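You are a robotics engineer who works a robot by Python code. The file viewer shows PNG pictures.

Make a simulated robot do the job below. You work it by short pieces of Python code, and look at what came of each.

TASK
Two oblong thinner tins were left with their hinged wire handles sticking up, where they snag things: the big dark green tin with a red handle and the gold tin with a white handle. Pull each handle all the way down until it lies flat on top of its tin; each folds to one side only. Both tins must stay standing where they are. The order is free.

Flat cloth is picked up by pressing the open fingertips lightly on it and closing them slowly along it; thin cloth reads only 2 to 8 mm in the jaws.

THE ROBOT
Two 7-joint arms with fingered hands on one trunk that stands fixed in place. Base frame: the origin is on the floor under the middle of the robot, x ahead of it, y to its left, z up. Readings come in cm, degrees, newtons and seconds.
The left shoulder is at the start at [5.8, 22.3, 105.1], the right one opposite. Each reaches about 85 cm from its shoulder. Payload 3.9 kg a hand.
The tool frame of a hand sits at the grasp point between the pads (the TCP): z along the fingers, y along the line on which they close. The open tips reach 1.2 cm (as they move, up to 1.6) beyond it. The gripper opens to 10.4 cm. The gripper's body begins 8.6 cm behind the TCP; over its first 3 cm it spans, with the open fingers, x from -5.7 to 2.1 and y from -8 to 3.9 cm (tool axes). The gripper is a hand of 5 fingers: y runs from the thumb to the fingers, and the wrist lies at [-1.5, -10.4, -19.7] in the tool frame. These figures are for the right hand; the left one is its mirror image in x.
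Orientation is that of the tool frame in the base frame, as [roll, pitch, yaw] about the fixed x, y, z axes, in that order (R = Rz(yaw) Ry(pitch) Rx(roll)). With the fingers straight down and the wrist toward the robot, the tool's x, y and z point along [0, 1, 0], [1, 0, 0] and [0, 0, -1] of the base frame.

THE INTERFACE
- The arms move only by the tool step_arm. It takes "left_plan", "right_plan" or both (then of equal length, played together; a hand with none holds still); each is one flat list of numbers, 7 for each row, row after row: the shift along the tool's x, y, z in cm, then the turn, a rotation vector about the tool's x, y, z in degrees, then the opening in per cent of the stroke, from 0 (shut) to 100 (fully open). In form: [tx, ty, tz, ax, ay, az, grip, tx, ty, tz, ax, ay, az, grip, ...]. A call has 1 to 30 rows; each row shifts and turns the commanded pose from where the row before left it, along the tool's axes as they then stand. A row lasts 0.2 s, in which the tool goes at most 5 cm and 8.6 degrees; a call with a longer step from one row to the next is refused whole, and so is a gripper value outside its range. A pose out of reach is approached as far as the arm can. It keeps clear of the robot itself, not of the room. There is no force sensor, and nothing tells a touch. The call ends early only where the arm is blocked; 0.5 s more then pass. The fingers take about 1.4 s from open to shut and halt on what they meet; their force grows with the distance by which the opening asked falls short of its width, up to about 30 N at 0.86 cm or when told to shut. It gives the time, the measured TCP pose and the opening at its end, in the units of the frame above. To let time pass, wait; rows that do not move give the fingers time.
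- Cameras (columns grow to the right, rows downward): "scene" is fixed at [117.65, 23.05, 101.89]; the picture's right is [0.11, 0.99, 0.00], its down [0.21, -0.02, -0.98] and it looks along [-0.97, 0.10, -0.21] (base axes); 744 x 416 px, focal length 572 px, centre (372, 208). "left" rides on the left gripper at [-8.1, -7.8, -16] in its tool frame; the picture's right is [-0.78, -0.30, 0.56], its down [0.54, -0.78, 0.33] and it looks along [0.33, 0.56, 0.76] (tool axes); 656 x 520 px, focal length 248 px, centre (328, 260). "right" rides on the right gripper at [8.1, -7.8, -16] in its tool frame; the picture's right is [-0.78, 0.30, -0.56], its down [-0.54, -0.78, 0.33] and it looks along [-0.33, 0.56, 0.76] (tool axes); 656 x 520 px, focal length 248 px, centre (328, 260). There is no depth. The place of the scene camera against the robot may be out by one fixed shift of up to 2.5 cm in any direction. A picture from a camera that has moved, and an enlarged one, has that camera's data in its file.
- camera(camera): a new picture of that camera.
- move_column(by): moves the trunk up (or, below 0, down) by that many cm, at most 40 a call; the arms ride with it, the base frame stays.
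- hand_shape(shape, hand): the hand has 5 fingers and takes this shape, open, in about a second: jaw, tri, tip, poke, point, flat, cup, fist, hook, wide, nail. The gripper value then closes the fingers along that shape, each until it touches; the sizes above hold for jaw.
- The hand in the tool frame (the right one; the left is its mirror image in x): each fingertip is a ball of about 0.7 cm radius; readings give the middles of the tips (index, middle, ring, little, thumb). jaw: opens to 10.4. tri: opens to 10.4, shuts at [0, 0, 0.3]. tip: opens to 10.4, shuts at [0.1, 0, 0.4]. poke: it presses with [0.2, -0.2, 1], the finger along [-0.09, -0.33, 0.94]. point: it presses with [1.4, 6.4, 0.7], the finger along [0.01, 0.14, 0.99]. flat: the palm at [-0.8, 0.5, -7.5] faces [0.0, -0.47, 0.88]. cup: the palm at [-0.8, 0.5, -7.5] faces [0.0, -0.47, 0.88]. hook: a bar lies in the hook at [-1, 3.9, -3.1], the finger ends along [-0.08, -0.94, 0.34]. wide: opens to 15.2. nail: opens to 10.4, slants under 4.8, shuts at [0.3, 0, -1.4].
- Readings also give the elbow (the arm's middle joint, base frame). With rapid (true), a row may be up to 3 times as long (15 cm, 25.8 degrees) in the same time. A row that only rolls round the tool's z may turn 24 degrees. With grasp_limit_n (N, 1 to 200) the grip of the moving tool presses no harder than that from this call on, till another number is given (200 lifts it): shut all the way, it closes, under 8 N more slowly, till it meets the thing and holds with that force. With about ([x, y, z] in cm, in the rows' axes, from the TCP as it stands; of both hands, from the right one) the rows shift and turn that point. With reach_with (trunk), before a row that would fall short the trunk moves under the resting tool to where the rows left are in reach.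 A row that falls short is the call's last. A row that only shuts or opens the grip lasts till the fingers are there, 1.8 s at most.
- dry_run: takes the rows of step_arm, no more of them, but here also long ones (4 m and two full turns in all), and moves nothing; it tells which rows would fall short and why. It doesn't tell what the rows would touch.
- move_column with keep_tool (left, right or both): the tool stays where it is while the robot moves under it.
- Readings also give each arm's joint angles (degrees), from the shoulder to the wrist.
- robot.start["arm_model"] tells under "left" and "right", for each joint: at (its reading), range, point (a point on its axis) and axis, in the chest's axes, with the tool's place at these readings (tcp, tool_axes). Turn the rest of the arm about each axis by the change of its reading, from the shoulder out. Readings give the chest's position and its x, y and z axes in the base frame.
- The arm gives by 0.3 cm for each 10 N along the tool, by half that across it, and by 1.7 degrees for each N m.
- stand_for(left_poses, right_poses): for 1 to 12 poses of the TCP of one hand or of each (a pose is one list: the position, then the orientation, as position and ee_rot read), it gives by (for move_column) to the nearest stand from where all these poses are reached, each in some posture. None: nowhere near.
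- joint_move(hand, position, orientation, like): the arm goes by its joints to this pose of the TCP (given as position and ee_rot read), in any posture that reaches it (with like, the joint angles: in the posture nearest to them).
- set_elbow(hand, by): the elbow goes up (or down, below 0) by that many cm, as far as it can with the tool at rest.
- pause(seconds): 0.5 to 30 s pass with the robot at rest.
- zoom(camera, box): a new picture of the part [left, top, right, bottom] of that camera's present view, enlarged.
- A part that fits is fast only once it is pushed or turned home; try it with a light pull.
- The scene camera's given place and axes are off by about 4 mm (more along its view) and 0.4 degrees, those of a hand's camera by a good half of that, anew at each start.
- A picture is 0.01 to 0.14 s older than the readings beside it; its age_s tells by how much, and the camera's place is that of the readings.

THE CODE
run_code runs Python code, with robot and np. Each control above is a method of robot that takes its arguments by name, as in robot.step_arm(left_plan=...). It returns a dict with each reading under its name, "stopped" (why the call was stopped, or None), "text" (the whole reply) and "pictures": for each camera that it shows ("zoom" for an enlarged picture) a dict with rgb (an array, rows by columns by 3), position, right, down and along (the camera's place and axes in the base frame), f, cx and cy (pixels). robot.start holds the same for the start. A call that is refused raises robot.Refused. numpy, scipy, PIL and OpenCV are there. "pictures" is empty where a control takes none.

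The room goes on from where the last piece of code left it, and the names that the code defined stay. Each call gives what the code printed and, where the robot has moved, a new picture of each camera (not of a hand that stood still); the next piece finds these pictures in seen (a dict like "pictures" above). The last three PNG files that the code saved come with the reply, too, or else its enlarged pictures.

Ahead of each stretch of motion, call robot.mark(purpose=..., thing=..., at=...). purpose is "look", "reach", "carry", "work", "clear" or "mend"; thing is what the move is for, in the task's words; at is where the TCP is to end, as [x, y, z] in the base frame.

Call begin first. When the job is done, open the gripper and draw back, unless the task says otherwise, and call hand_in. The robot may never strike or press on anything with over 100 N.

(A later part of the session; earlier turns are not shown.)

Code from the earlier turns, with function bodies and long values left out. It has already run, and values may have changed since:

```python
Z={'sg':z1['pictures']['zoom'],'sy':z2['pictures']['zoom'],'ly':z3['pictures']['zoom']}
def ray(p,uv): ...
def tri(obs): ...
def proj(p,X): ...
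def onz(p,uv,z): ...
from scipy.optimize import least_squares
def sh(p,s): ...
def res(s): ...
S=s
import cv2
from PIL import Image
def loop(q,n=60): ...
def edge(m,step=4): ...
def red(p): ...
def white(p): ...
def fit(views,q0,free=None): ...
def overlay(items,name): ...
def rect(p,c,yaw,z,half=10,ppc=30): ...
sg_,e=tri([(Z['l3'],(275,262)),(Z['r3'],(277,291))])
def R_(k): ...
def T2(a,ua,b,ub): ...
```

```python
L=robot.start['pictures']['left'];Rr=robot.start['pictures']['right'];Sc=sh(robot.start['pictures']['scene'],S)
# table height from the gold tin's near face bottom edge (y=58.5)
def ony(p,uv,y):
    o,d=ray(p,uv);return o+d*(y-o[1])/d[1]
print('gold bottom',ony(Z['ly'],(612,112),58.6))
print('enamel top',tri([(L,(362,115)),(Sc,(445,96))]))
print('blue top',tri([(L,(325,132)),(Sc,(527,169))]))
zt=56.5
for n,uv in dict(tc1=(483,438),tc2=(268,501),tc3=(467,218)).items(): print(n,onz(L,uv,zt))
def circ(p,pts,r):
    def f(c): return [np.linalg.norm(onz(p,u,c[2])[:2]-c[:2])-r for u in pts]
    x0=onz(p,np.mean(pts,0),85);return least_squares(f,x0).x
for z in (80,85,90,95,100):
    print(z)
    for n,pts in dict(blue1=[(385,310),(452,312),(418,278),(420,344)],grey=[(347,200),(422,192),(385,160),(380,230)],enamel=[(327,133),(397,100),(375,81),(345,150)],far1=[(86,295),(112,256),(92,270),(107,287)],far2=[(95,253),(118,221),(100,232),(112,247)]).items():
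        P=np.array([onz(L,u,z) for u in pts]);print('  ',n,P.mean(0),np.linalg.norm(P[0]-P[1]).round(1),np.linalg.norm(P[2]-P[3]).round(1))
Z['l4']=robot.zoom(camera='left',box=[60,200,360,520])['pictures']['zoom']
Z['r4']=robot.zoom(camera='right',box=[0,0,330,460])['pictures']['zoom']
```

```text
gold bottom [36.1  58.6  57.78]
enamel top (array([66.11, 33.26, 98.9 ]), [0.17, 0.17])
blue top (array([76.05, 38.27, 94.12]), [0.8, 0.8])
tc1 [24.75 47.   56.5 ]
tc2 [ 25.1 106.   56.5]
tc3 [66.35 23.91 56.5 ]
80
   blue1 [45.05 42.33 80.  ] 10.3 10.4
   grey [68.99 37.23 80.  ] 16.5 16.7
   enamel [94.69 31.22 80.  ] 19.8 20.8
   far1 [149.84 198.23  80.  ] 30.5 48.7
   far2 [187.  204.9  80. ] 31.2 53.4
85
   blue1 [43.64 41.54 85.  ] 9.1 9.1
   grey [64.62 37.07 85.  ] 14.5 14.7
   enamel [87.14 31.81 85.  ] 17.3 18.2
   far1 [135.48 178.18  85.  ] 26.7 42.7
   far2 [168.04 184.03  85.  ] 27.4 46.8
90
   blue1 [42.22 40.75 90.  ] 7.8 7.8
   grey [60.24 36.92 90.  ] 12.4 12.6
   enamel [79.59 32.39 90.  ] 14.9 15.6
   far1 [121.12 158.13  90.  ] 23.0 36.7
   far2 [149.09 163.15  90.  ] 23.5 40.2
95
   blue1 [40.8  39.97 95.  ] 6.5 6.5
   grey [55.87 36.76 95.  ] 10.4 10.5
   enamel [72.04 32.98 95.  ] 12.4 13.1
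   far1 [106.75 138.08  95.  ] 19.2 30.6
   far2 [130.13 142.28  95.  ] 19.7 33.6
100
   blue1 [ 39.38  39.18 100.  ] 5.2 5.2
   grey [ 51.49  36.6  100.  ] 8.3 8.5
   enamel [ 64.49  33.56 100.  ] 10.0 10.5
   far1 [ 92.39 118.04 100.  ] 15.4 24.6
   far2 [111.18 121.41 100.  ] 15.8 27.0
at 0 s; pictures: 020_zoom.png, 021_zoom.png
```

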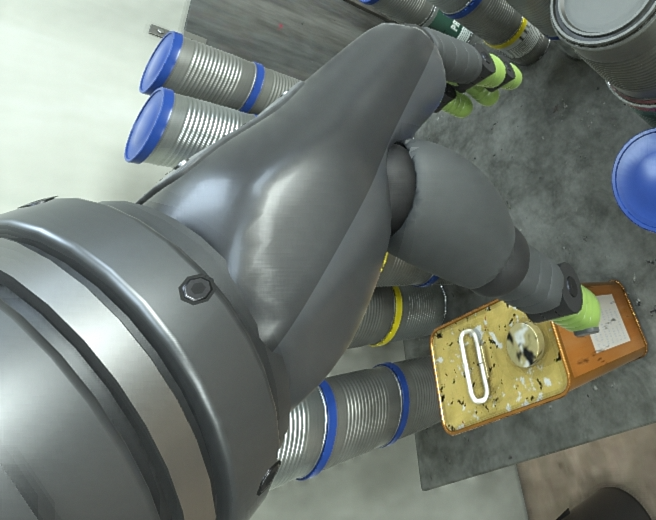

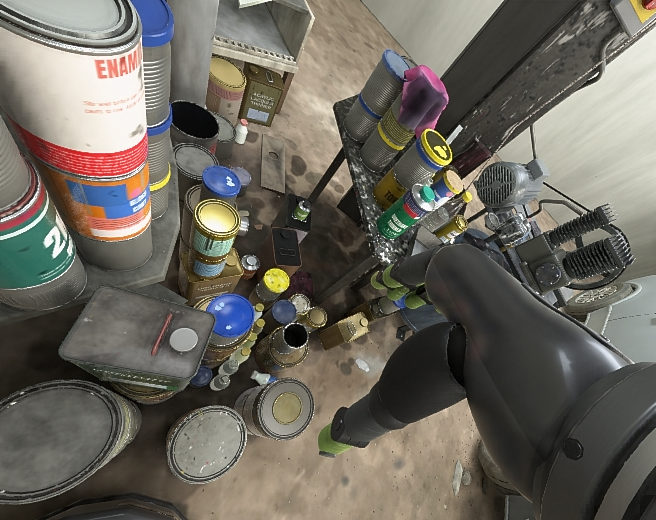

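```python
from scipy.spatial.transform import Rotation as Ro, Slerp
print('pail',tri([(L,(578,325)),(Rr,(42,388))]), 'paint can',tri([(L,(634,263)),(Rr,(183,392))]))
st=dict(robot.start)
def pose(h,r=None):
    r=r or st
    return np.array(r[h+'_position'],float),Ro.from_euler('xyz',r[h+'_ee_rot'],degrees=True)
def ori(head,tilt=0):
    y=np.array([np.cos(np.radians(head)),np.sin(np.radians(head)),0]);z=np.array([0,0,-1.]);x=np.cross(y,z)
    return Ro.from_matrix(np.c_[x,y,z])*Ro.from_rotvec([np.radians(tilt),0,0])
def rows(h,poses,grip=100,start=None):
    p,R=start or pose(h);out=[]
    for q,Q in poses:
        out+=list(R.inv().apply(q-p))+list((R.inv()*Q).as_rotvec(degrees=True))+[grip];p,R=q,Q
    return [float(v) for v in out]
def bez(h,ctrl,Q,n,tip,rot_end=0.85,start=None):
    # smooth path of the fingertip through Bezier control points
    from math import comb
    p,R=start or pose(h);C=[p+R.apply(tip)]+[np.array(c,float) for c in ctrl];m=len(C)-1
    sl=Slerp([0,1],Ro.concatenate([R,Q]));out=[]
    for i in range(1,n+1):
        t=i/n;s=0.35*t+0.65*(3*t*t-2*t**3)
        X=sum(comb(m,k)*s**k*(1-s)**(m-k)*C[k] for k in range(m+1))
        Ri=sl(min(1,s/rot_end));out.append((X-Ri.apply(tip),Ri))
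    return out
def steps(pl):
    a=np.array(pl).reshape(-1,7);return np.linalg.norm(a[:,:3],axis=1).max().round(2),np.linalg.norm(a[:,3:6],axis=1).max().round(2)
Hg=np.array([53.95,17.0,66.85]);ng=np.array([-np.sin(np.radians(13.6)),np.cos(np.radians(13.6)),0]);up=np.array([0,0,1.])
Hy=np.array([36.63,67.85,81.4]);ny=np.array([0,1.,0])
tipR=np.array([1.4,6.3,0]);tipL=np.array([-1.4,6.3,0])
print(ori(45,8).apply([0.01,0.14,0.99]),ori(45,8).as_euler('xyz',degrees=True))
for head in (30,45):
    hov=Hg-1.5*ng+6*up
    P=bez('right',[[54,10,98],hov+[0,0,10],hov],ori(head,8),16,tipR)
    P.append((Hg+2.4*ng+0.9*up-ori(head,8).apply(tipR),ori(head,8)))
    pl=rows('right',P);print(head,steps(pl[:-7]));print(robot.dry_run(right_plan=pl)['text'])
for head in (65,80):
    hov=Hy-1.5*ny+6*up
    P=bez('left',[[42,58,104],hov+[0,0,8],hov],ori(head,8),14,tipL)
    P.append((Hy+2.4*ny+0.9*up-ori(head,8).apply(tipL),ori(head,8)))
    pl=rows('left',P);print(head,steps(pl[:-7]));print(robot.dry_run(left_plan=pl)['text'])
```

```text
pail (array([36.41, 21.73, 54.73]), [0.35, 0.35]) paint can (array([43.28, -0.68, 35.39]), [1.02, 1.02])
[-0.01  0.01 -1.  ] [-172.    0.  135.]
30 (np.float64(2.93), np.float64(3.02))
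every row is in reach
right fingertips at the last pose, as now bent (base frame): [[53.3, 18.2, 67.6], [54.2, 16.8, 67.5], [55.1, 15.4, 67.9], [55.9, 14.1, 69.8], [43.5, 11.9, 69.4]]
45 (np.float64(2.92), np.float64(4.44))
every row is in reach
right fingertips at the last pose, as now bent (base frame): [[53.5, 18.2, 67.6], [54.8, 17.1, 67.5], [56.0, 15.9, 67.9], [57.1, 14.9, 69.8], [45.8, 9.6, 69.4]]
65 (np.float64(2.73), np.float64(7.25))
every row is in reach
left fingertips at the last pose, as now bent (base frame): [[35.7, 70.1, 82.3], [34.2, 70.9, 82.2], [32.7, 71.7, 82.6], [31.3, 72.3, 84.5], [30.3, 59.8, 84.0]]
80 (np.float64(2.56), np.float64(8.9))
every row is in reach
left fingertips at the last pose, as now bent (base frame): [[35.8, 69.9, 82.3], [34.1, 70.3, 82.2], [32.5, 70.7, 82.6], [31.0, 70.9, 84.5], [33.2, 58.6, 84.0]]
at 0 s; pictures: scene
```

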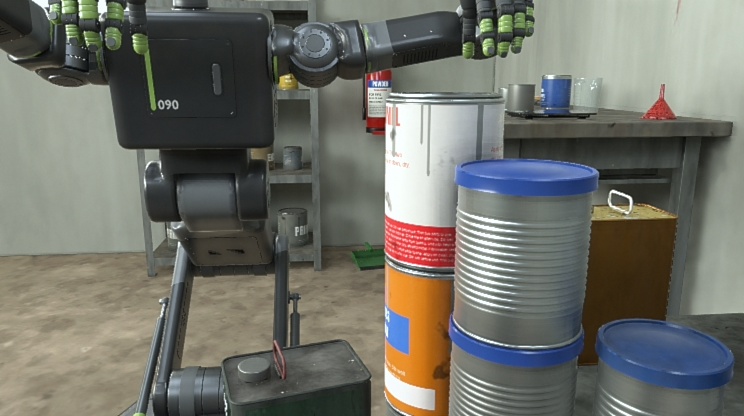

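```python
Qg=ori(45,8);hov=Hg-1.4*ng+5.5*up
robot.mark(purpose='reach',thing='red handle of the big dark green tin',at=[float(v) for v in hov-Qg.apply(tipR)])
r=robot.hand_shape(shape='point',hand='right');st.update(r);print(r['text'])
tipR=np.array(r['right_fingertips'][0]);print(tipR)
assert np.linalg.norm(tipR-[1.4,6.3,0])<1.2
P=bez('right',[[56,10,98],hov+[0,0,10],hov],Qg,15,tipR)
r=robot.step_arm(right_plan=rows('right',P));st.update(r);print(r['text'])
def tip(h):
    p,R=pose(h);return p+R.apply(st[h+'_fingertips'][0])
print(tip('right'),hov)
```

```text
clock: 1.6
left_position: [41.44, 43.97, 104.48]
left_ee_rot: [-179.9, 0.2, 90.0]
left_gripper_width: 10.36
left_shape: jaw
left_fingertips: [[-0.61, 5.83, 0.34], [1.1, 5.96, 0.39], [2.79, 5.93, -0.08], [4.34, 5.62, -1.94], [-0.01, -5.87, 0.16]]
left_joint angles: [31.6, 98.6, 9.3, 110.6, 95.8, -81.7, 22.0]
left_elbow: [5.52, 54.76, 110.53]
right_position: [52.2, 2.1, 104.46]
right_ee_rot: [-179.8, 0.1, 89.9]
right_gripper_width: 0.0
right_shape: point
right_fingertips: [[1.41, 6.51, -0.05], [-0.98, -0.78, -5.18], [-2.53, -1.04, -6.09], [-3.68, -1.03, -6.19], [1.9, 3.29, -2.67]]
right_joint angles: [119.5, 14.1, -79.6, 92.1, -106.3, 96.6, -104.3]
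right_elbow: [36.21, -28.46, 116.28]
trunk travel left (down, up): [-17.5, 21.6]
chest position: [1.97, 0.22, 105.78]
chest axes: [[0.9858, -0.0003, -0.1678], [0.0, 1.0, -0.0021], [0.1678, 0.002, 0.9858]]
[ 1.41  6.51 -0.05]
clock: 5.6
left_position: [41.44, 43.97, 104.47]
left_ee_rot: [-179.9, 0.2, 90.0]
left_gripper_width: 10.36
left_shape: jaw
left_fingertips: [[-0.61, 5.83, 0.34], [1.1, 5.96, 0.39], [2.79, 5.93, -0.08], [4.34, 5.62, -1.94], [-0.01, -5.87, 0.16]]
left_joint angles: [31.6, 98.6, 9.3, 110.7, 95.8, -81.7, 22.0]
left_elbow: [5.59, 54.63, 110.63]
right_position: [50.82, 10.14, 73.44]
right_ee_rot: [-172.3, 0.2, 135.1]
right_gripper_width: 9.61
right_shape: point
right_fingertips: [[1.44, 6.32, -0.01], [-1.02, -0.69, -5.72], [-2.5, -1.07, -6.29], [-3.72, -0.96, -6.71], [1.74, 3.08, -2.76]]
right_joint angles: [89.0, 9.0, -95.4, 85.5, -118.2, 58.1, -141.2]
right_elbow: [38.08, -25.24, 98.97]
right joints allow a turn about the tool's z of: [100.0, -20.0]
trunk travel left (down, up): [-17.5, 21.6]
chest position: [1.99, 0.24, 105.78]
chest axes: [[0.9858, -0.0004, -0.1679], [0.0, 1.0, -0.0023], [0.1679, 0.0022, 0.9858]]
[54.22 15.59 72.6 ] [54.28 15.64 72.35]
at 6 s; pictures: scene, right
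```

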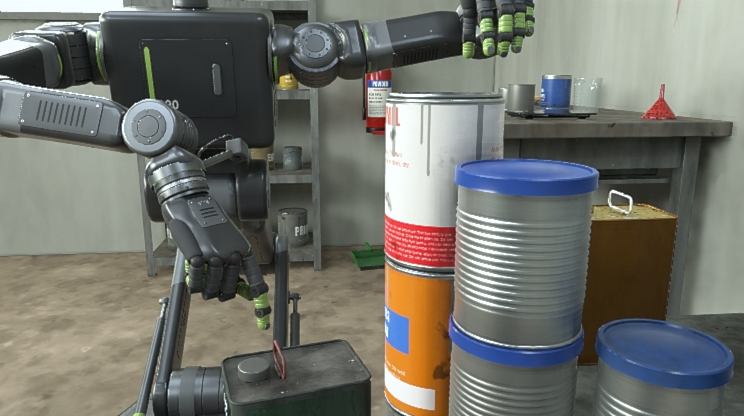

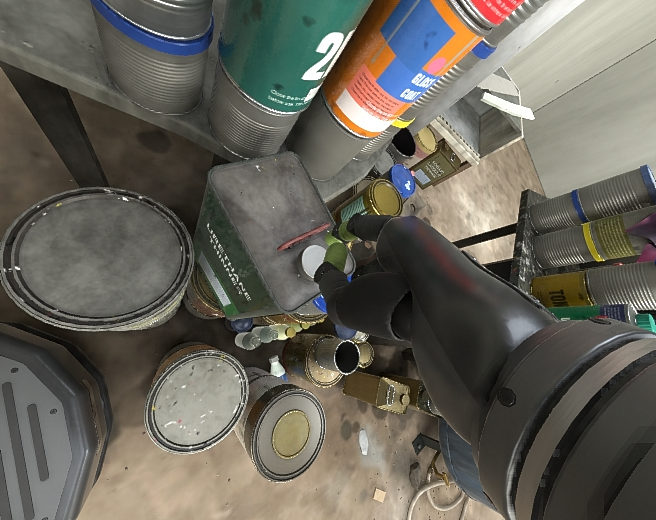

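```python
Z['s3']=robot.zoom(camera='scene',box=[200,295,370,390])['pictures']['zoom']
Z['r5']=robot.zoom(camera='right',box=[265,195,375,282])['pictures']['zoom']
def mark_im(p,pts,name=None,X=None):
    im=p['rgb'].copy()
    for c,rad in pts:
        u=proj(p,c);d=(c-p['position'])@p['along'];cv2.circle(im,(int(u[0]),int(u[1])),max(2,int(rad*p['f']/d)),(255,255,0),1)
    if X is not None:
        for u in proj(p,X[::8]): cv2.circle(im,(int(u[0]),int(u[1])),1,(0,255,255),-1)
    if name: Image.fromarray(im).save(name)
    return im
qg=np.array([53.95,17.0,66.85,13.6,0,6.4,2.4,0.9,0.21])
mark_im(sh(Z['s3'],S),[(tip('right'),0.7)],'a.png',loop(qg))
mark_im(Z['r5'],[(tip('right'),0.7)],'b.png',loop(qg));
```

```text
at 6 s; pictures: a.png, b.png
```

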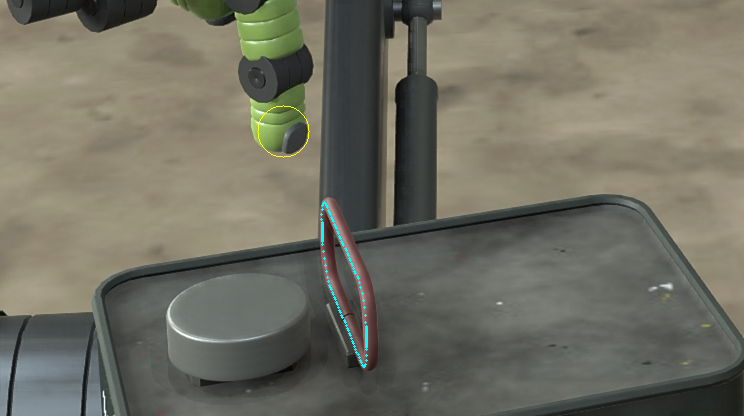

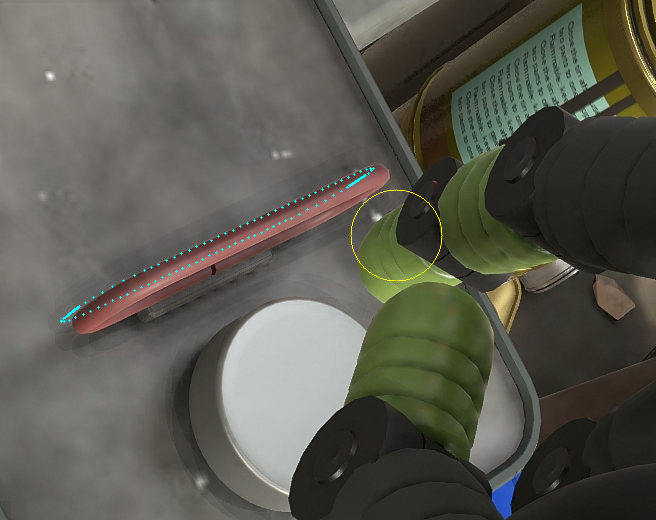

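```python
tipR=np.array(st['right_fingertips'][0])
Hg2=Hg+0.12*ng-0.1*up
def arc(H,n,th,h=2.4,rho=0.92,phi0=22):
    t=np.radians(th);ph=np.radians(th+phi0*(1-th/90))
    return H+(h*np.sin(t)-rho*np.cos(ph))*n+(h*np.cos(t)+rho*np.sin(ph))*up
def go(h,pts,Q,tp):
    r=robot.step_arm(**{h+'_plan':rows(h,[(np.array(x)-Q.apply(tp),Q) for x in pts])});st.update(r)
    print('stopped',r['stopped'],'clock',r['clock'],r[h+'_position'],r[h+'_ee_rot'],r[h+'_fingertips'][0],'tip',tip(h),'aim',pts[-1]);return r
pts=[Hg2-1.5*ng+4.8*up,Hg2-1.45*ng+3.8*up,Hg2-1.35*ng+3.1*up,Hg2-1.1*ng+2.8*up]+[arc(Hg2,ng,t) for t in (0,7,15,23,31,40)]
robot.mark(purpose='work',thing='red handle of the big dark green tin',at=[float(v) for v in arc(Hg2,ng,90)-Qg.apply(tipR)])
r=go('right',pts,Qg,tipR)
Z['s4']=robot.zoom(camera='scene',box=[200,295,370,390])['pictures']['zoom']
Z['r6']=robot.zoom(camera='right',box=[265,195,375,282])['pictures']['zoom']
q=qg.copy();q[4]=40
mark_im(sh(Z['s4'],S),[(tip('right'),0.7)],'a.png',loop(q))
mark_im(Z['r6'],[(tip('right'),0.7)],'b.png',loop(q));
```

```text
stopped None clock 8.1 [50.21, 12.52, 70.15] [-171.8, -0.2, 135.2] [1.39, 6.22, 0.01] tip [53.56 17.87 69.26] aim [53.69 18.07 69.32]
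at 8 s; pictures: scene, right, a.png, b.png
```

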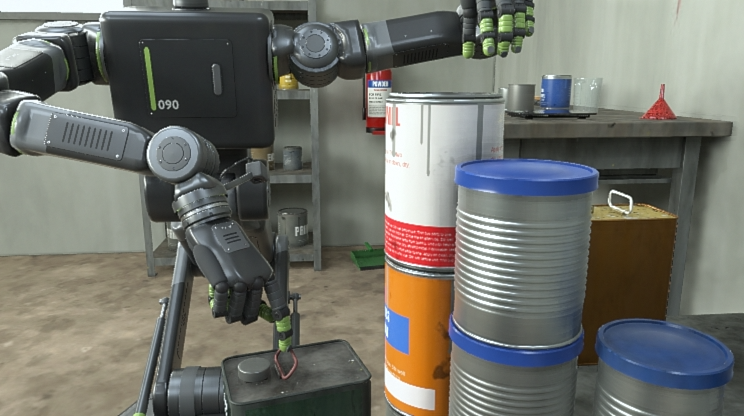

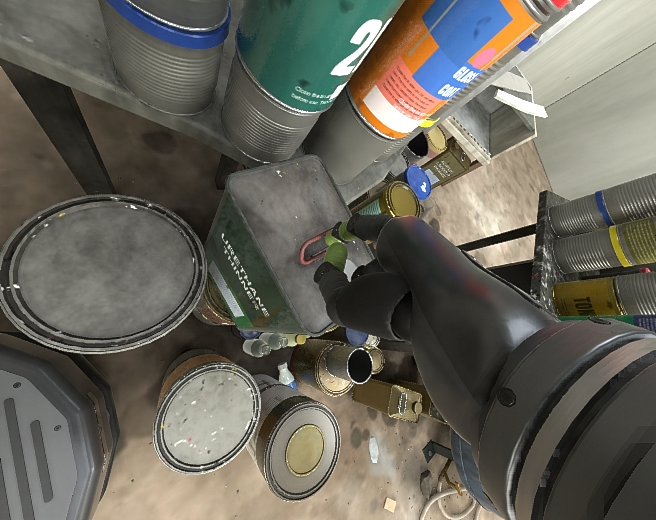

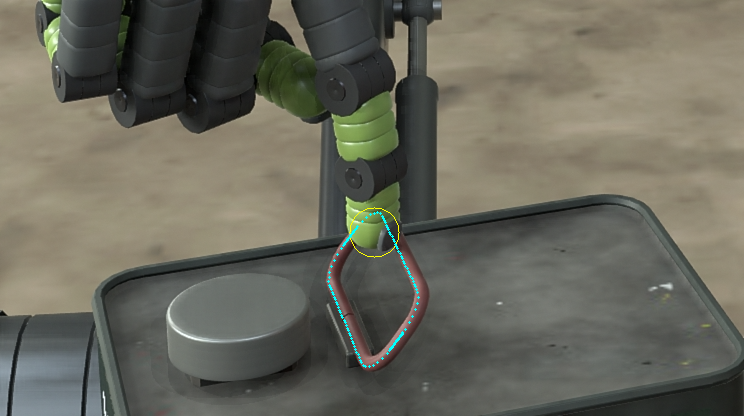

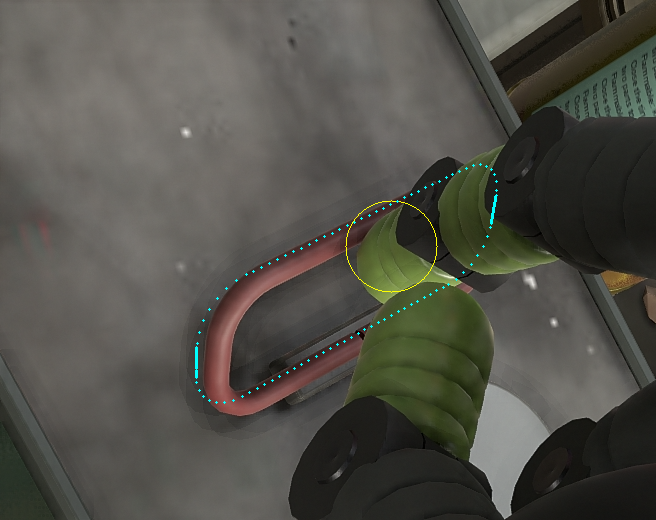

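```python
pts=[arc(Hg2,ng,t) for t in (48,57,66,75,83,89,93)]
r=go('right',pts,Qg,tipR)
Z['s5']=robot.zoom(camera='scene',box=[240,330,340,386])['pictures']['zoom']
Z['r7']=robot.zoom(camera='right',box=[265,195,375,282])['pictures']['zoom']
q=qg.copy();q[4]=90
mark_im(sh(Z['s5'],S),[(tip('right'),0.7)],'a.png',loop(q))
mark_im(Z['r7'],[(tip('right'),0.7)],'b.png',loop(q));
```

```text
stopped None clock 9.9 [49.99, 13.9, 68.47] [-172.2, 0.0, 134.7] [1.39, 6.22, 0.01] tip [53.39 19.22 67.62] aim [53.35 19.48 67.54]
at 10 s; pictures: scene, right, a.png, b.png
```

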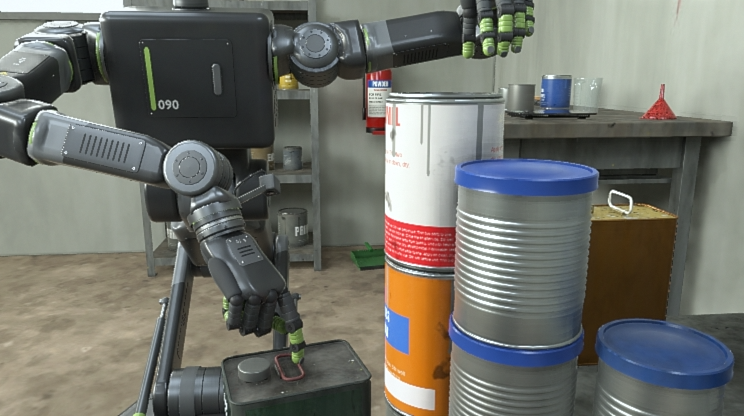

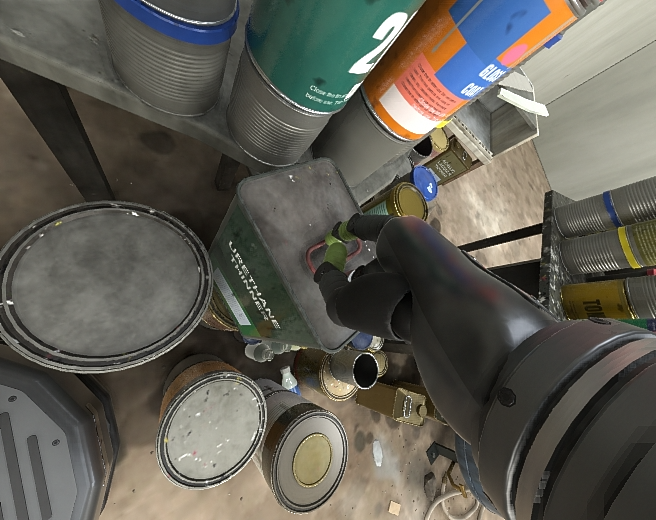

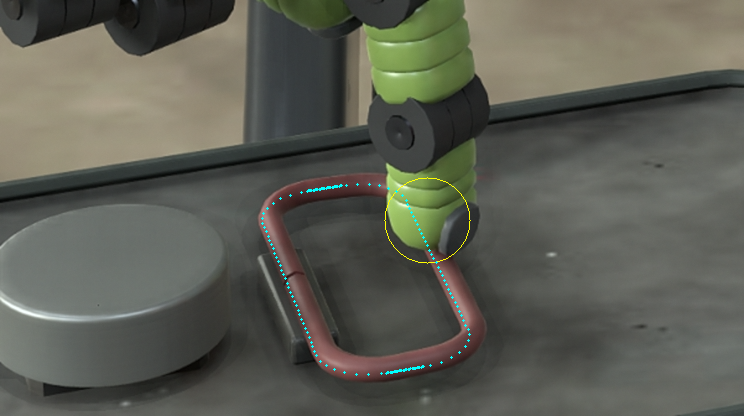

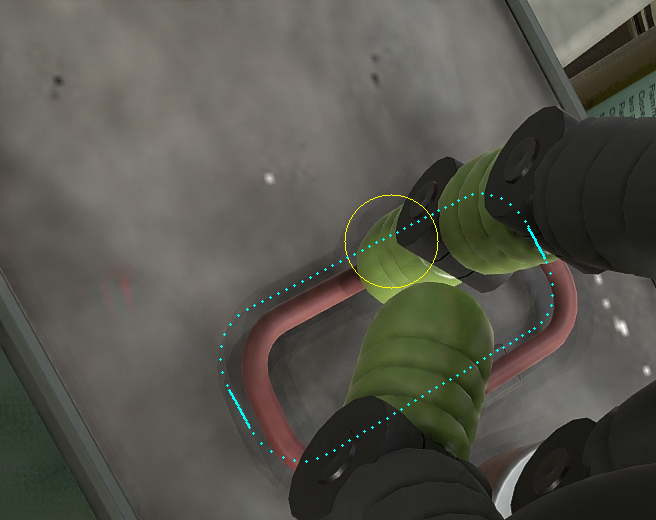

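```python
def edges_all(m,step=4,minarea=300):
    m=cv2.morphologyEx(m.astype(np.uint8),cv2.MORPH_OPEN,np.ones((3,3),np.uint8))
    c,_=cv2.findContours(m,cv2.RETR_LIST,cv2.CHAIN_APPROX_NONE)
    return np.vstack([k[:,0] for k in c if len(k)>100])[::step]+0.5
def fit2(views,q0,leans,shape_free):
    # common hinge, own lean for each view
    q0=np.array(q0,float);nf=len(shape_free)
    D=[np.array([ray(p,u)[1] for u in e]) for p,e in views]
    def rs(v):
        out=[]
        for i,(p,e) in enumerate(views):
            q=q0.copy();q[shape_free]=v[:nf];q[4]=v[nf+i]
            V=loop(q)-p['position'];d2=(V*V).sum(1)[None]-(D[i]@V.T)**2
            out.append(np.sqrt(np.maximum(d2.min(1),1e-9))-q[8])
        return np.concatenate(out)
    r=least_squares(rs,np.r_[q0[shape_free],leans],loss='cauchy',f_scale=0.03,x_scale='jac')
    q=q0.copy();q[shape_free]=r.x[:nf];return q,r.x[nf:],np.median(abs(r.fun))
def red2(p):
    r=p['rgb'].astype(float);return (r[...,0]>1.2*r[...,1])&(r[...,0]>1.2*r[...,2])&(r[...,0]>35)
V=[(sh(Z[k],S),edges_all(red2(Z[k]))) for k in ('s1','s4','s5')]
qq,le,e=fit2(V,qg+[0,.05,.05,0,0,0,0,0,0],[0,40,88],[1,2,3,5,6,7,8]);print(qq,le,e)
ims=[]
for (p,e),l in zip(V,le):
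    q=qq.copy();q[4]=l;ims.append((p,loop(q),e))
overlay([ims[0],ims[2]],'a.png')
```

```text
[53.95 17.12 66.9  13.78  0.    6.23  2.36  0.91  0.18] [-0.13 40.44 89.77] 0.00681127188047298
at 10 s; pictures: a.png
```

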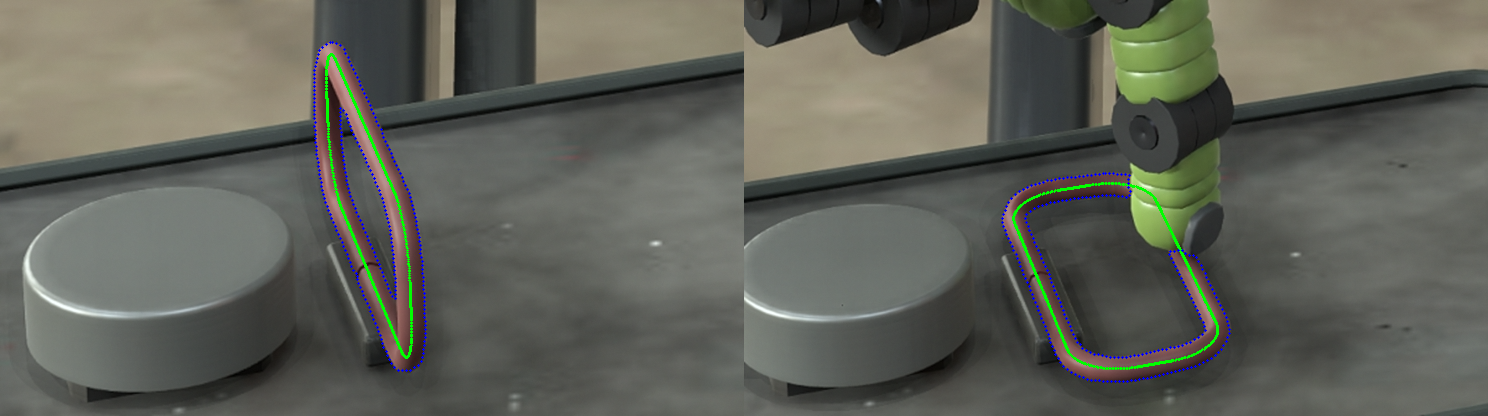

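```python
tipR=np.array(st['right_fingertips'][0]);t0=tip('right')
r=go('right',[t0-0.12*up+0.04*ng,t0-0.24*up+0.06*ng],Qg,tipR)
Z['s6']=robot.zoom(camera='scene',box=[240,330,340,386])['pictures']['zoom']
print(fit2([(sh(Z['s6'],S),edges_all(red2(Z['s6'])))],qq,[90],[]))
print(fit2([(sh(Z['s6'],S),edges_all(red2(Z['s6'])))],qq,[90],[1,2]))
```

```text
stopped None clock 10.5 [50.01, 14.04, 68.34] [-172.1, 0.2, 135.1] [1.41, 6.33, 0.02] tip [53.44 19.47 67.45] aim [53.38 19.28 67.38]
(array([53.95, 17.12, 66.9 , 13.78,  0.  ,  6.23,  2.36,  0.91,  0.18]), array([89.73]), np.float64(0.01755116467028403))
(array([53.95, 17.15, 66.9 , 13.78,  0.  ,  6.23,  2.36,  0.91,  0.18]), array([89.8]), np.float64(0.007520415286753651))
at 10 s; pictures: scene, 041_zoom.png
```

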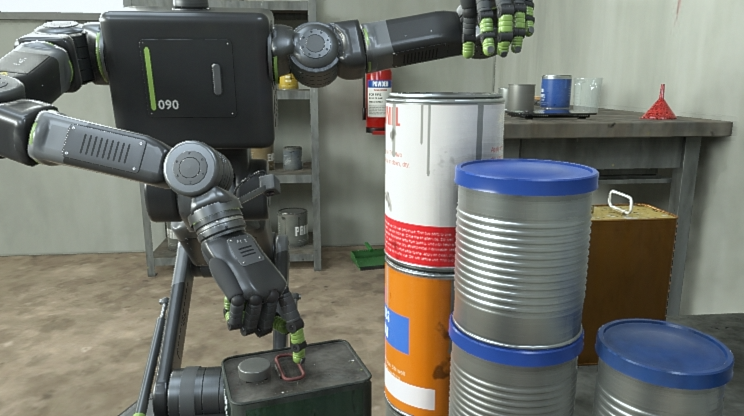

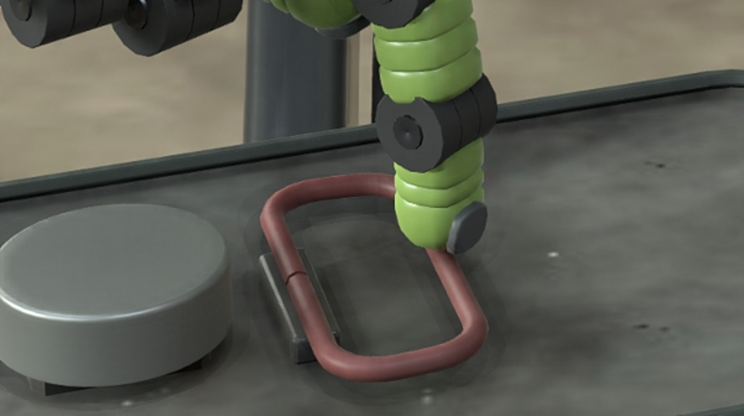

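```python
t0=tip('right');end=np.array([52,8,86.])
robot.mark(purpose='clear',thing='red handle of the big dark green tin',at=[float(v) for v in end-Qg.apply(tipR)])
P=bez('right',[t0+[0,0,7],t0+[0,-2,13],end],Qg,9,tipR)
r=robot.step_arm(right_plan=rows('right',P));st.update(r);print(r['stopped'],tip('right'))
Z['s7']=robot.zoom(camera='scene',box=[240,330,340,386])['pictures']['zoom']
a=fit2([(sh(Z['s7'],S),edges_all(red2(Z['s7'])))],qq,[90],[1,2]);print(a)
assert a[1][0]>86
Qy=ori(65,8);hov=Hy-1.4*ny+5.5*up;tipL=np.array([-1.4,6.3,0])
robot.mark(purpose='reach',thing='white handle of the gold tin',at=[float(v) for v in hov-Qy.apply(tipL)])
r=robot.hand_shape(shape='point',hand='left');st.update(r);print(r['left_fingertips'])
P=bez('left',[[42,57,105],hov+[0,0,9],hov],Qy,14,tipL)
pl=rows('left',P);print(steps(pl))
r=robot.step_arm(left_plan=pl);st.update(r);print(r['text']);print(tip('left'),hov)
Z['s8']=robot.zoom(camera='scene',box=[565,155,695,228])['pictures']['zoom']
Z['l5']=robot.zoom(camera='left',box=[281,195,391,282])['pictures']['zoom']
qy=np.array([*Hy,0,0,6.1,2.33,0.8,0.2])
mark_im(sh(Z['s8'],S),[(tip('left'),0.7)],'a.png',loop(qy))
mark_im(Z['l5'],[(tip('left'),0.7)],'b.png',loop(qy));
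```

```text
None [52.07  8.   85.77]
(array([53.95, 17.12, 66.89, 13.78,  0.  ,  6.23,  2.36,  0.91,  0.18]), array([89.72]), np.float64(0.0067367699772118705))
[[-1.39, 6.63, -0.15], [0.87, -0.68, -5.5], [2.49, -1.17, -5.67], [3.68, -0.96, -6.11], [-1.94, 3.19, -2.55]]
(np.float64(2.69), np.float64(7.25))
clock: 18.1
left_position: [32.76, 61.34, 87.78]
left_ee_rot: [-172.2, 0.0, 155.1]
left_gripper_width: 0.02
left_shape: point
left_fingertips: [[-1.38, 6.27, 0.08], [0.92, -0.64, -5.71], [2.57, -0.97, -6.32], [3.77, -1.06, -6.79], [-1.77, 3.11, -2.68]]
left_joint angles: [-14.7, 65.6, 53.0, 109.7, 48.0, -106.0, 53.5]
left_elbow: [1.92, 52.83, 93.89]
right_position: [48.66, 2.58, 86.69]
right_ee_rot: [-171.8, -0.1, 135.1]
right_gripper_width: 9.61
right_shape: point
right_fingertips: [[1.41, 6.33, 0.02], [-1.02, -0.69, -5.72], [-2.5, -1.07, -6.29], [-3.72, -0.96, -6.71], [1.74, 3.08, -2.76]]
right_joint angles: [100.2, 23.1, -86.1, 102.1, -105.0, 70.0, -143.6]
right_elbow: [36.45, -33.47, 105.46]
left joints allow a turn about the tool's z of: [190.0, -40.0]
trunk travel left (down, up): [-17.5, 21.6]
chest position: [1.92, 0.23, 105.86]
chest axes: [[0.9861, -0.0003, -0.1663], [0.0, 1.0, -0.0021], [0.1663, 0.0021, 0.9861]]
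[36.62 66.38 86.85] [36.63 66.45 86.9 ]
at 18 s; pictures: scene, right, left, a.png, b.png
```

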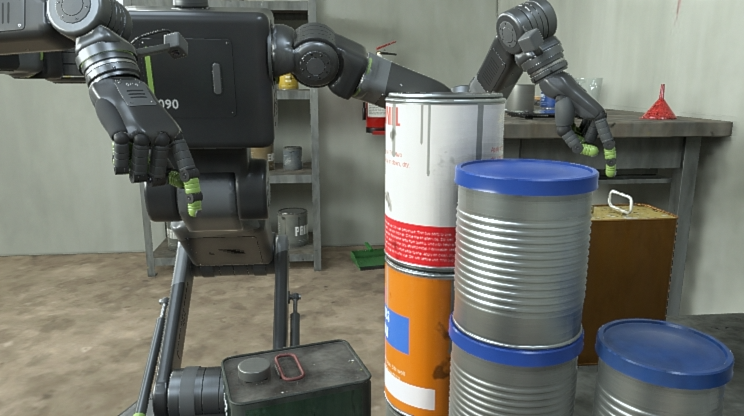

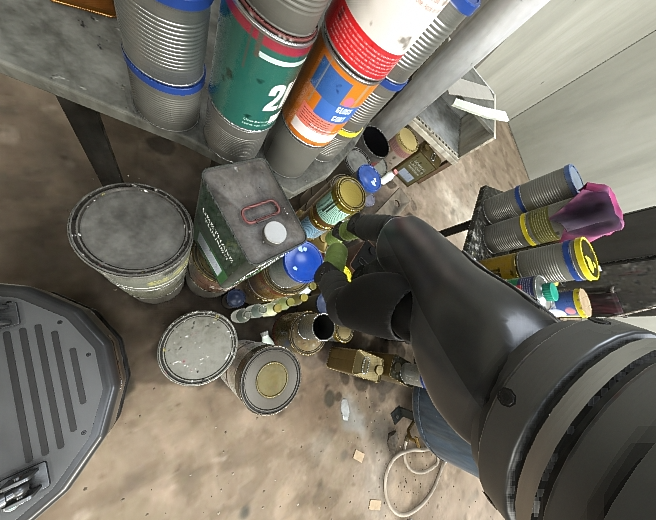

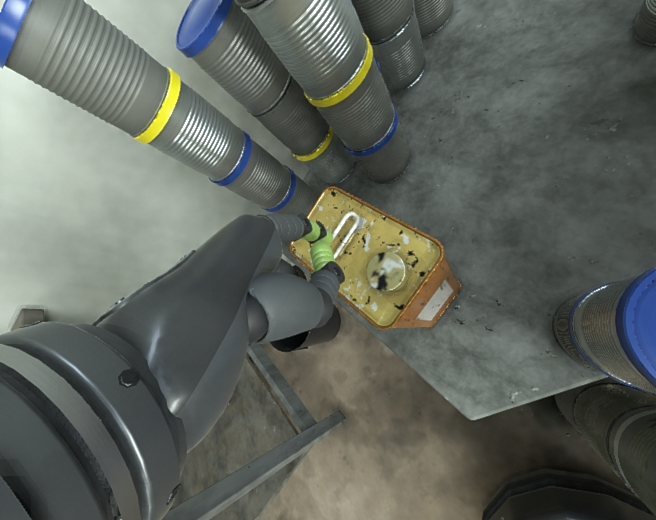

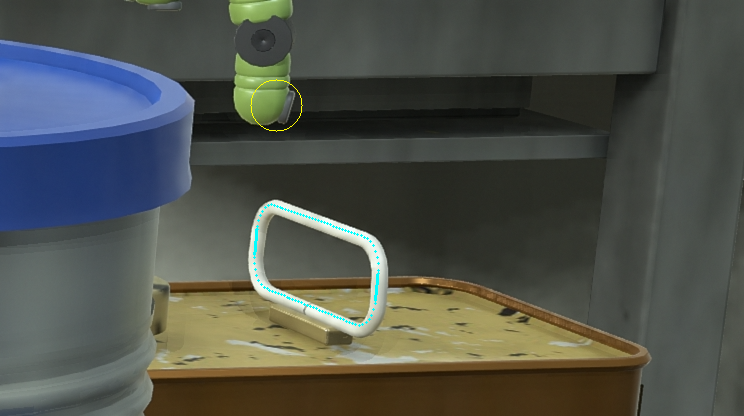

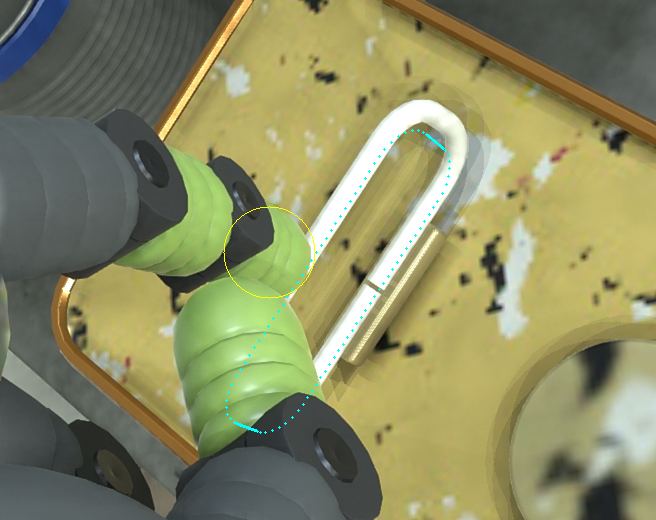

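```python
s8=sh(Z['s8'],S)
seam,e=tri([(s8,(307,306)),(Z['l5'],(375,287))]);print('seam',seam,e)
ft,e=tri([(s8,(262,98)),(Z['l5'],(264,263))]);print('finger',ft,e,'read',tip('left'))
print('seam, hand views only',tri([(Z['l1'],(321,246)),(Z['l5'],(375,287))]))
q1,le,e=fit2([(sh(Z['s2'],S),edge(white(Z['s2'])))],np.r_[seam,0,0,6.2,2.36,0.9,0.2],[0],[1,2,5,6,7,8]);print(q1,le,e)
off=tip('left')-ft;print('off',off)
Hy2=np.array([seam[0],q1[1],q1[2]])+off;print(Hy2)
tipL=np.array(st['left_fingertips'][0])
pts=[Hy2-1.45*ny+4.6*up,Hy2-1.45*ny+3.7*up,Hy2-1.35*ny+3.05*up,Hy2-1.1*ny+2.75*up]+[arc(Hy2,ny,t,h=q1[6]) for t in (0,7,15,30,45,60,75,90,96)]
print(robot.dry_run(left_plan=rows('left',[(x-Qy.apply(tipL),Qy) for x in pts]))['text'])
```

```text
seam [36.9  67.73 81.53] [0.13, 0.13]
finger [36.44 66.13 87.05] [0.06, 0.06] read [36.62 66.38 86.85]
seam, hand views only (array([36.83, 68.52, 80.64]), [0.11, 0.11])
[36.9  67.73 81.36  0.    0.    6.13  2.37  0.89  0.17] [-0.17] 0.014405439533525952
off [ 0.18  0.25 -0.2 ]
[37.08 67.98 81.16]
every row is in reach
left fingertips at the last pose, as now bent (base frame): [[37.1, 70.4, 82.0], [32.4, 65.9, 88.6], [30.8, 66.3, 89.2], [29.8, 66.9, 89.6], [36.3, 67.7, 85.1]]
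at 18 s; pictures: scene
```

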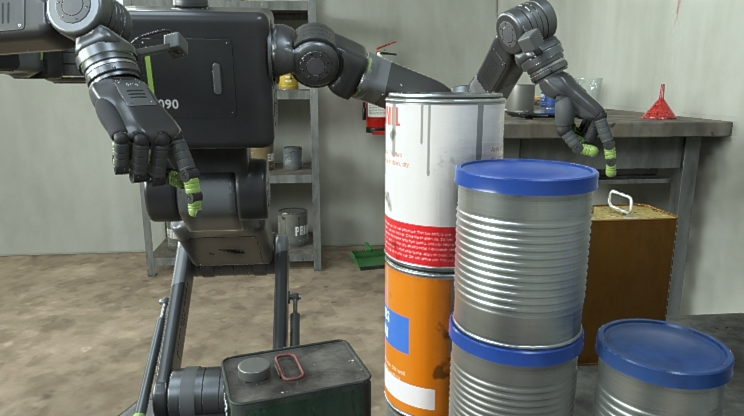

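```python
robot.mark(purpose='work',thing='white handle of the gold tin',at=[float(v) for v in arc(Hy2,ny,90)-Qy.apply(tipL)])
pts=[Hy2-1.5*ny+4.8*up,Hy2-1.45*ny+3.8*up,Hy2-1.35*ny+3.1*up,Hy2-1.1*ny+2.78*up]+[arc(Hy2,ny,t,h=2.37) for t in (0,6,11,15)]
r=go('left',pts,Qy,tipL)
Z['s9']=robot.zoom(camera='scene',box=[565,155,695,228])['pictures']['zoom']
Z['l6']=robot.zoom(camera='left',box=[281,195,391,282])['pictures']['zoom']
q=q1.copy();q[4]=15
mark_im(sh(Z['s9'],S),[(tip('left')-off,0.7)],'a.png',loop(q))
mark_im(Z['l6'],[(tip('left')-off,0.7)],'b.png',loop(q));
print(fit2([(sh(Z['s9'],S),edge(white(Z['s9'])))],q1,[12],[1,2]))
```

```text
stopped None clock 20.0 [33.14, 62.72, 84.99] [-172.0, 0.0, 155.1] [-1.38, 6.27, 0.08] tip [37.   67.76 84.04] aim [37.08 67.82 83.95]
(array([36.9 , 67.72, 81.37,  0.  ,  0.  ,  6.13,  2.37,  0.89,  0.17]), array([13.27]), np.float64(0.018599302979747212))
at 20 s; pictures: scene, left, a.png, b.png
```

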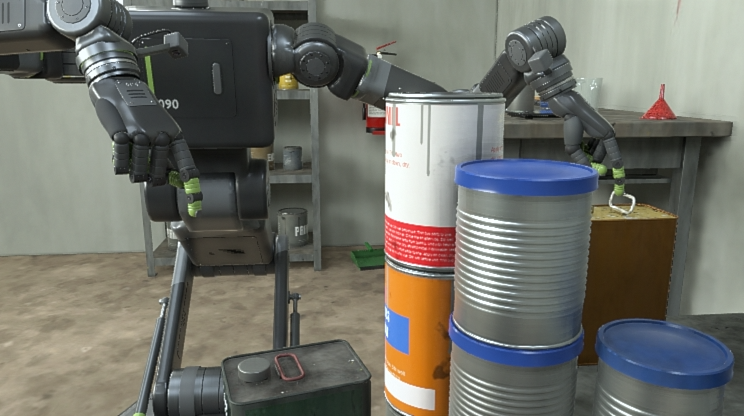

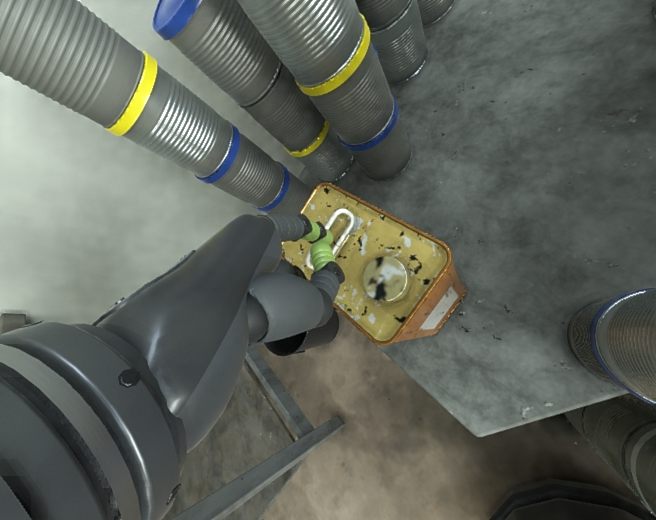

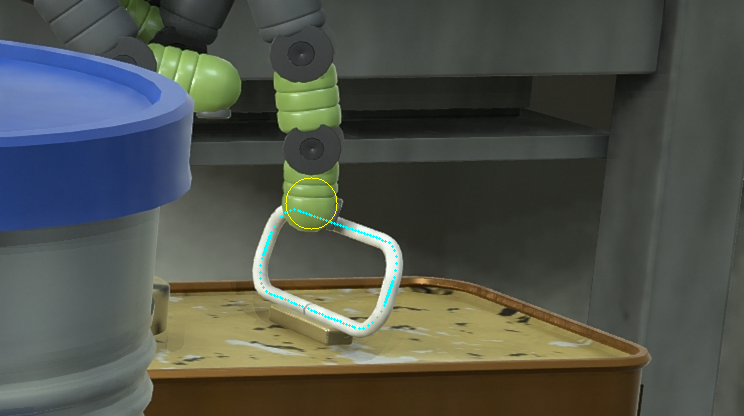

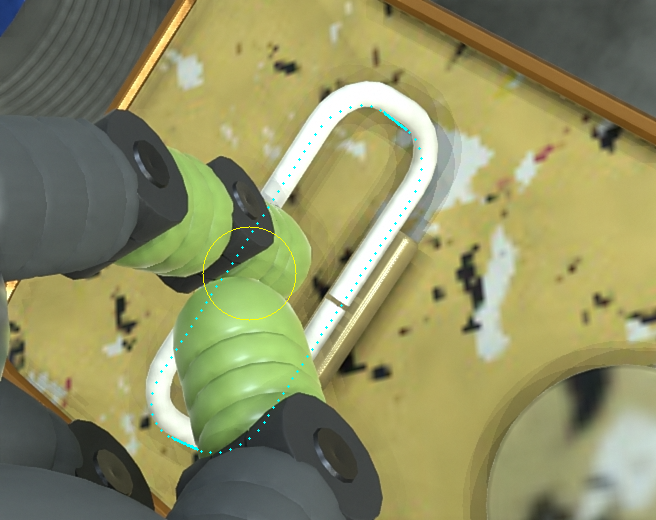

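```python
pts=[arc(Hy2,ny,t,h=2.37) for t in (21,29,38,47,56,65,74,82,89,93,96)]
r=go('left',pts,Qy,tipL)
Z['s10']=robot.zoom(camera='scene',box=[590,182,670,227])['pictures']['zoom']
Z['l7']=robot.zoom(camera='left',box=[281,195,391,282])['pictures']['zoom']
q=q1.copy();q[4]=90
mark_im(sh(Z['s10'],S),[(tip('left')-off,0.7)],'a.png',loop(q))
mark_im(Z['l7'],[(tip('left')-off,0.7)],'b.png',loop(q));
print(fit2([(sh(Z['s10'],S),edge(white(Z['s10'])))],q1,[88],[1,2]))
```

```text
stopped None clock 22.8 [33.27, 65.41, 82.88] [-172.2, -0.1, 154.9] [-1.38, 6.27, 0.08] tip [37.15 70.44 81.95] aim [37.08 70.41 81.83]
(array([36.9 , 67.69, 81.37,  0.  ,  0.  ,  6.13,  2.37,  0.89,  0.17]), array([89.9]), np.float64(0.01827039058749874))
at 23 s; pictures: scene, left, a.png, b.png
```

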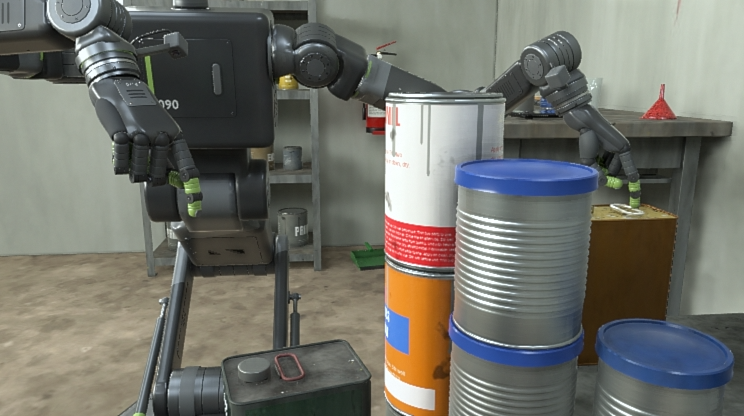

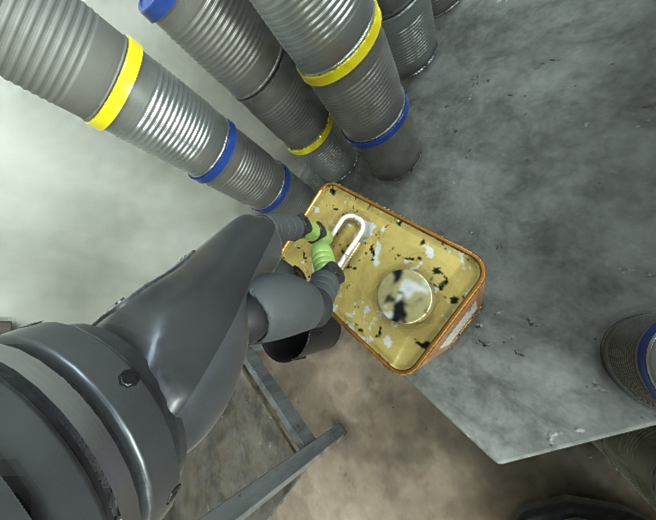

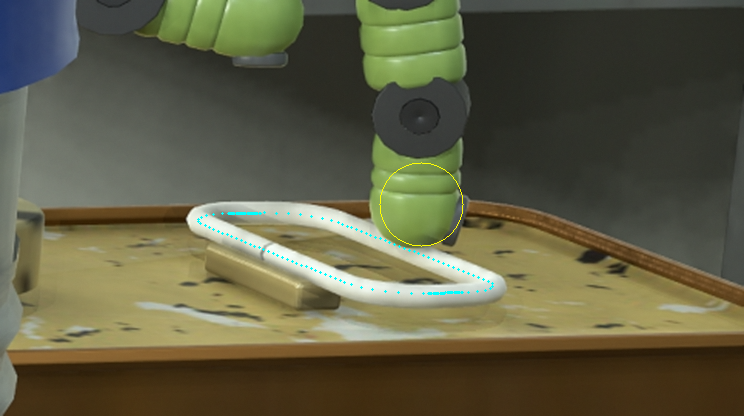

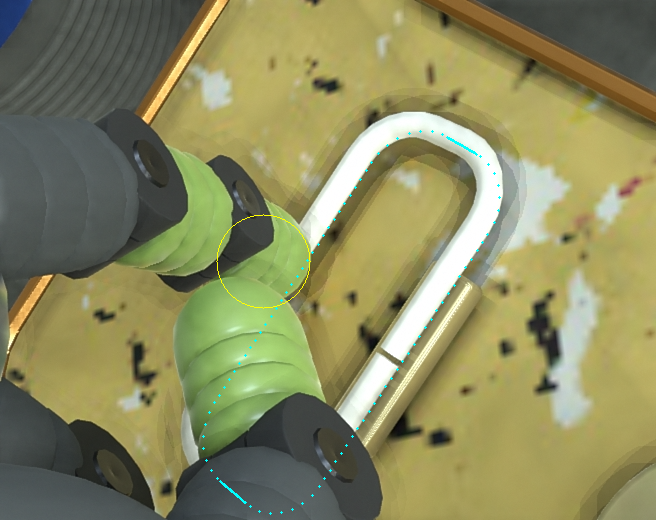

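```python
t0=tip('left');end=np.array([38,66,99.])
P=bez('left',[t0+[0,0,7],t0+[0.5,-1.5,13],end],Qy,9,tipL)
pl=rows('left',P);d=robot.dry_run(left_plan=pl)['text'];print(d)
assert 'every row is in reach' in d
robot.mark(purpose='clear',thing='white handle of the gold tin',at=[float(v) for v in end-Qy.apply(tipL)])
r=robot.step_arm(left_plan=pl);st.update(r);print(r['stopped'],tip('left'))
Z['s11']=robot.zoom(camera='scene',box=[590,182,670,227])['pictures']['zoom']
a=fit2([(sh(Z['s11'],S),edge(white(Z['s11'])))],q1,[88],[1,2]);print('white',a)
assert a[1][0]>86
r=robot.hand_shape(shape='jaw',hand='left');st.update(r)
robot.mark(purpose='clear',thing='red handle of the big dark green tin',at=st['right_position'])
r=robot.hand_shape(shape='jaw',hand='right');st.update(r);print(r['text'])
Z['s11']=robot.zoom(camera='scene',box=[590,182,670,227])['pictures']['zoom']
Z['s12']=robot.zoom(camera='scene',box=[240,330,340,386])['pictures']['zoom']
print('white',fit2([(sh(Z['s11'],S),edge(white(Z['s11'])))],q1,[88],[1,2]))
print('red',fit2([(sh(Z['s12'],S),edges_all(red2(Z['s12'])))],qq,[90],[1,2]))
now=robot.camera(camera='scene')['pictures']['scene']['rgb']
Image.fromarray(np.vstack([Z['s11']['rgb'],Z['s12']['rgb']])).save('a.png')
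Image.fromarray(np.clip(3*np.abs(now.astype(int)-robot.start['pictures']['scene']['rgb']),0,255).astype(np.uint8)).save('diff.png')
```

```text
every row is in reach
left fingertips at the last pose, as now bent (base frame): [[38.0, 66.1, 99.0], [33.3, 61.6, 105.6], [31.8, 62.1, 106.3], [30.7, 62.6, 106.7], [37.2, 63.4, 102.1]]
None [38.01 66.27 99.1 ]
white (array([36.9 , 67.68, 81.38,  0.  ,  0.  ,  6.13,  2.37,  0.89,  0.17]), array([89.8]), np.float64(0.015211588134828535))
clock: 27.0
left_position: [34.14, 61.23, 99.88]
left_ee_rot: [-171.8, 0.0, 155.0]
left_gripper_width: 9.79
left_shape: jaw
left_fingertips: [[-0.59, 5.92, 0.27], [1.12, 6.03, 0.39], [2.74, 5.92, 0.08], [4.31, 5.69, -1.95], [0.01, -6.08, 0.08]]
left_joint angles: [-6.7, 81.9, 55.4, 100.9, 58.7, -115.6, 53.8]
left_elbow: [5.91, 55.09, 101.8]
right_position: [48.66, 2.58, 86.68]
right_ee_rot: [-171.7, -0.1, 135.3]
right_gripper_width: 9.22
right_shape: jaw
right_fingertips: [[0.6, 5.76, 0.31], [-1.11, 5.14, 0.37], [-2.72, 5.31, 0.23], [-4.45, 4.59, -1.4], [0.08, -5.64, 0.23]]
right_joint angles: [100.4, 23.1, -86.0, 102.2, -104.9, 70.1, -143.6]
right_elbow: [36.92, -33.2, 105.42]
trunk travel left (down, up): [-17.5, 21.6]
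chest position: [1.93, 0.22, 105.62]
chest axes: [[0.9859, -0.0004, -0.1675], [0.0, 1.0, -0.0022], [0.1675, 0.0021, 0.9859]]
white (array([36.9 , 67.68, 81.38,  0.  ,  0.  ,  6.13,  2.37,  0.89,  0.17]), array([89.83]), np.float64(0.0156749945172249))
red (array([53.95, 17.12, 66.89, 13.78,  0.  ,  6.23,  2.36,  0.91,  0.18]), array([89.68]), np.float64(0.007016168102806697))
at 29 s; pictures: scene, left, a.png, diff.png
```

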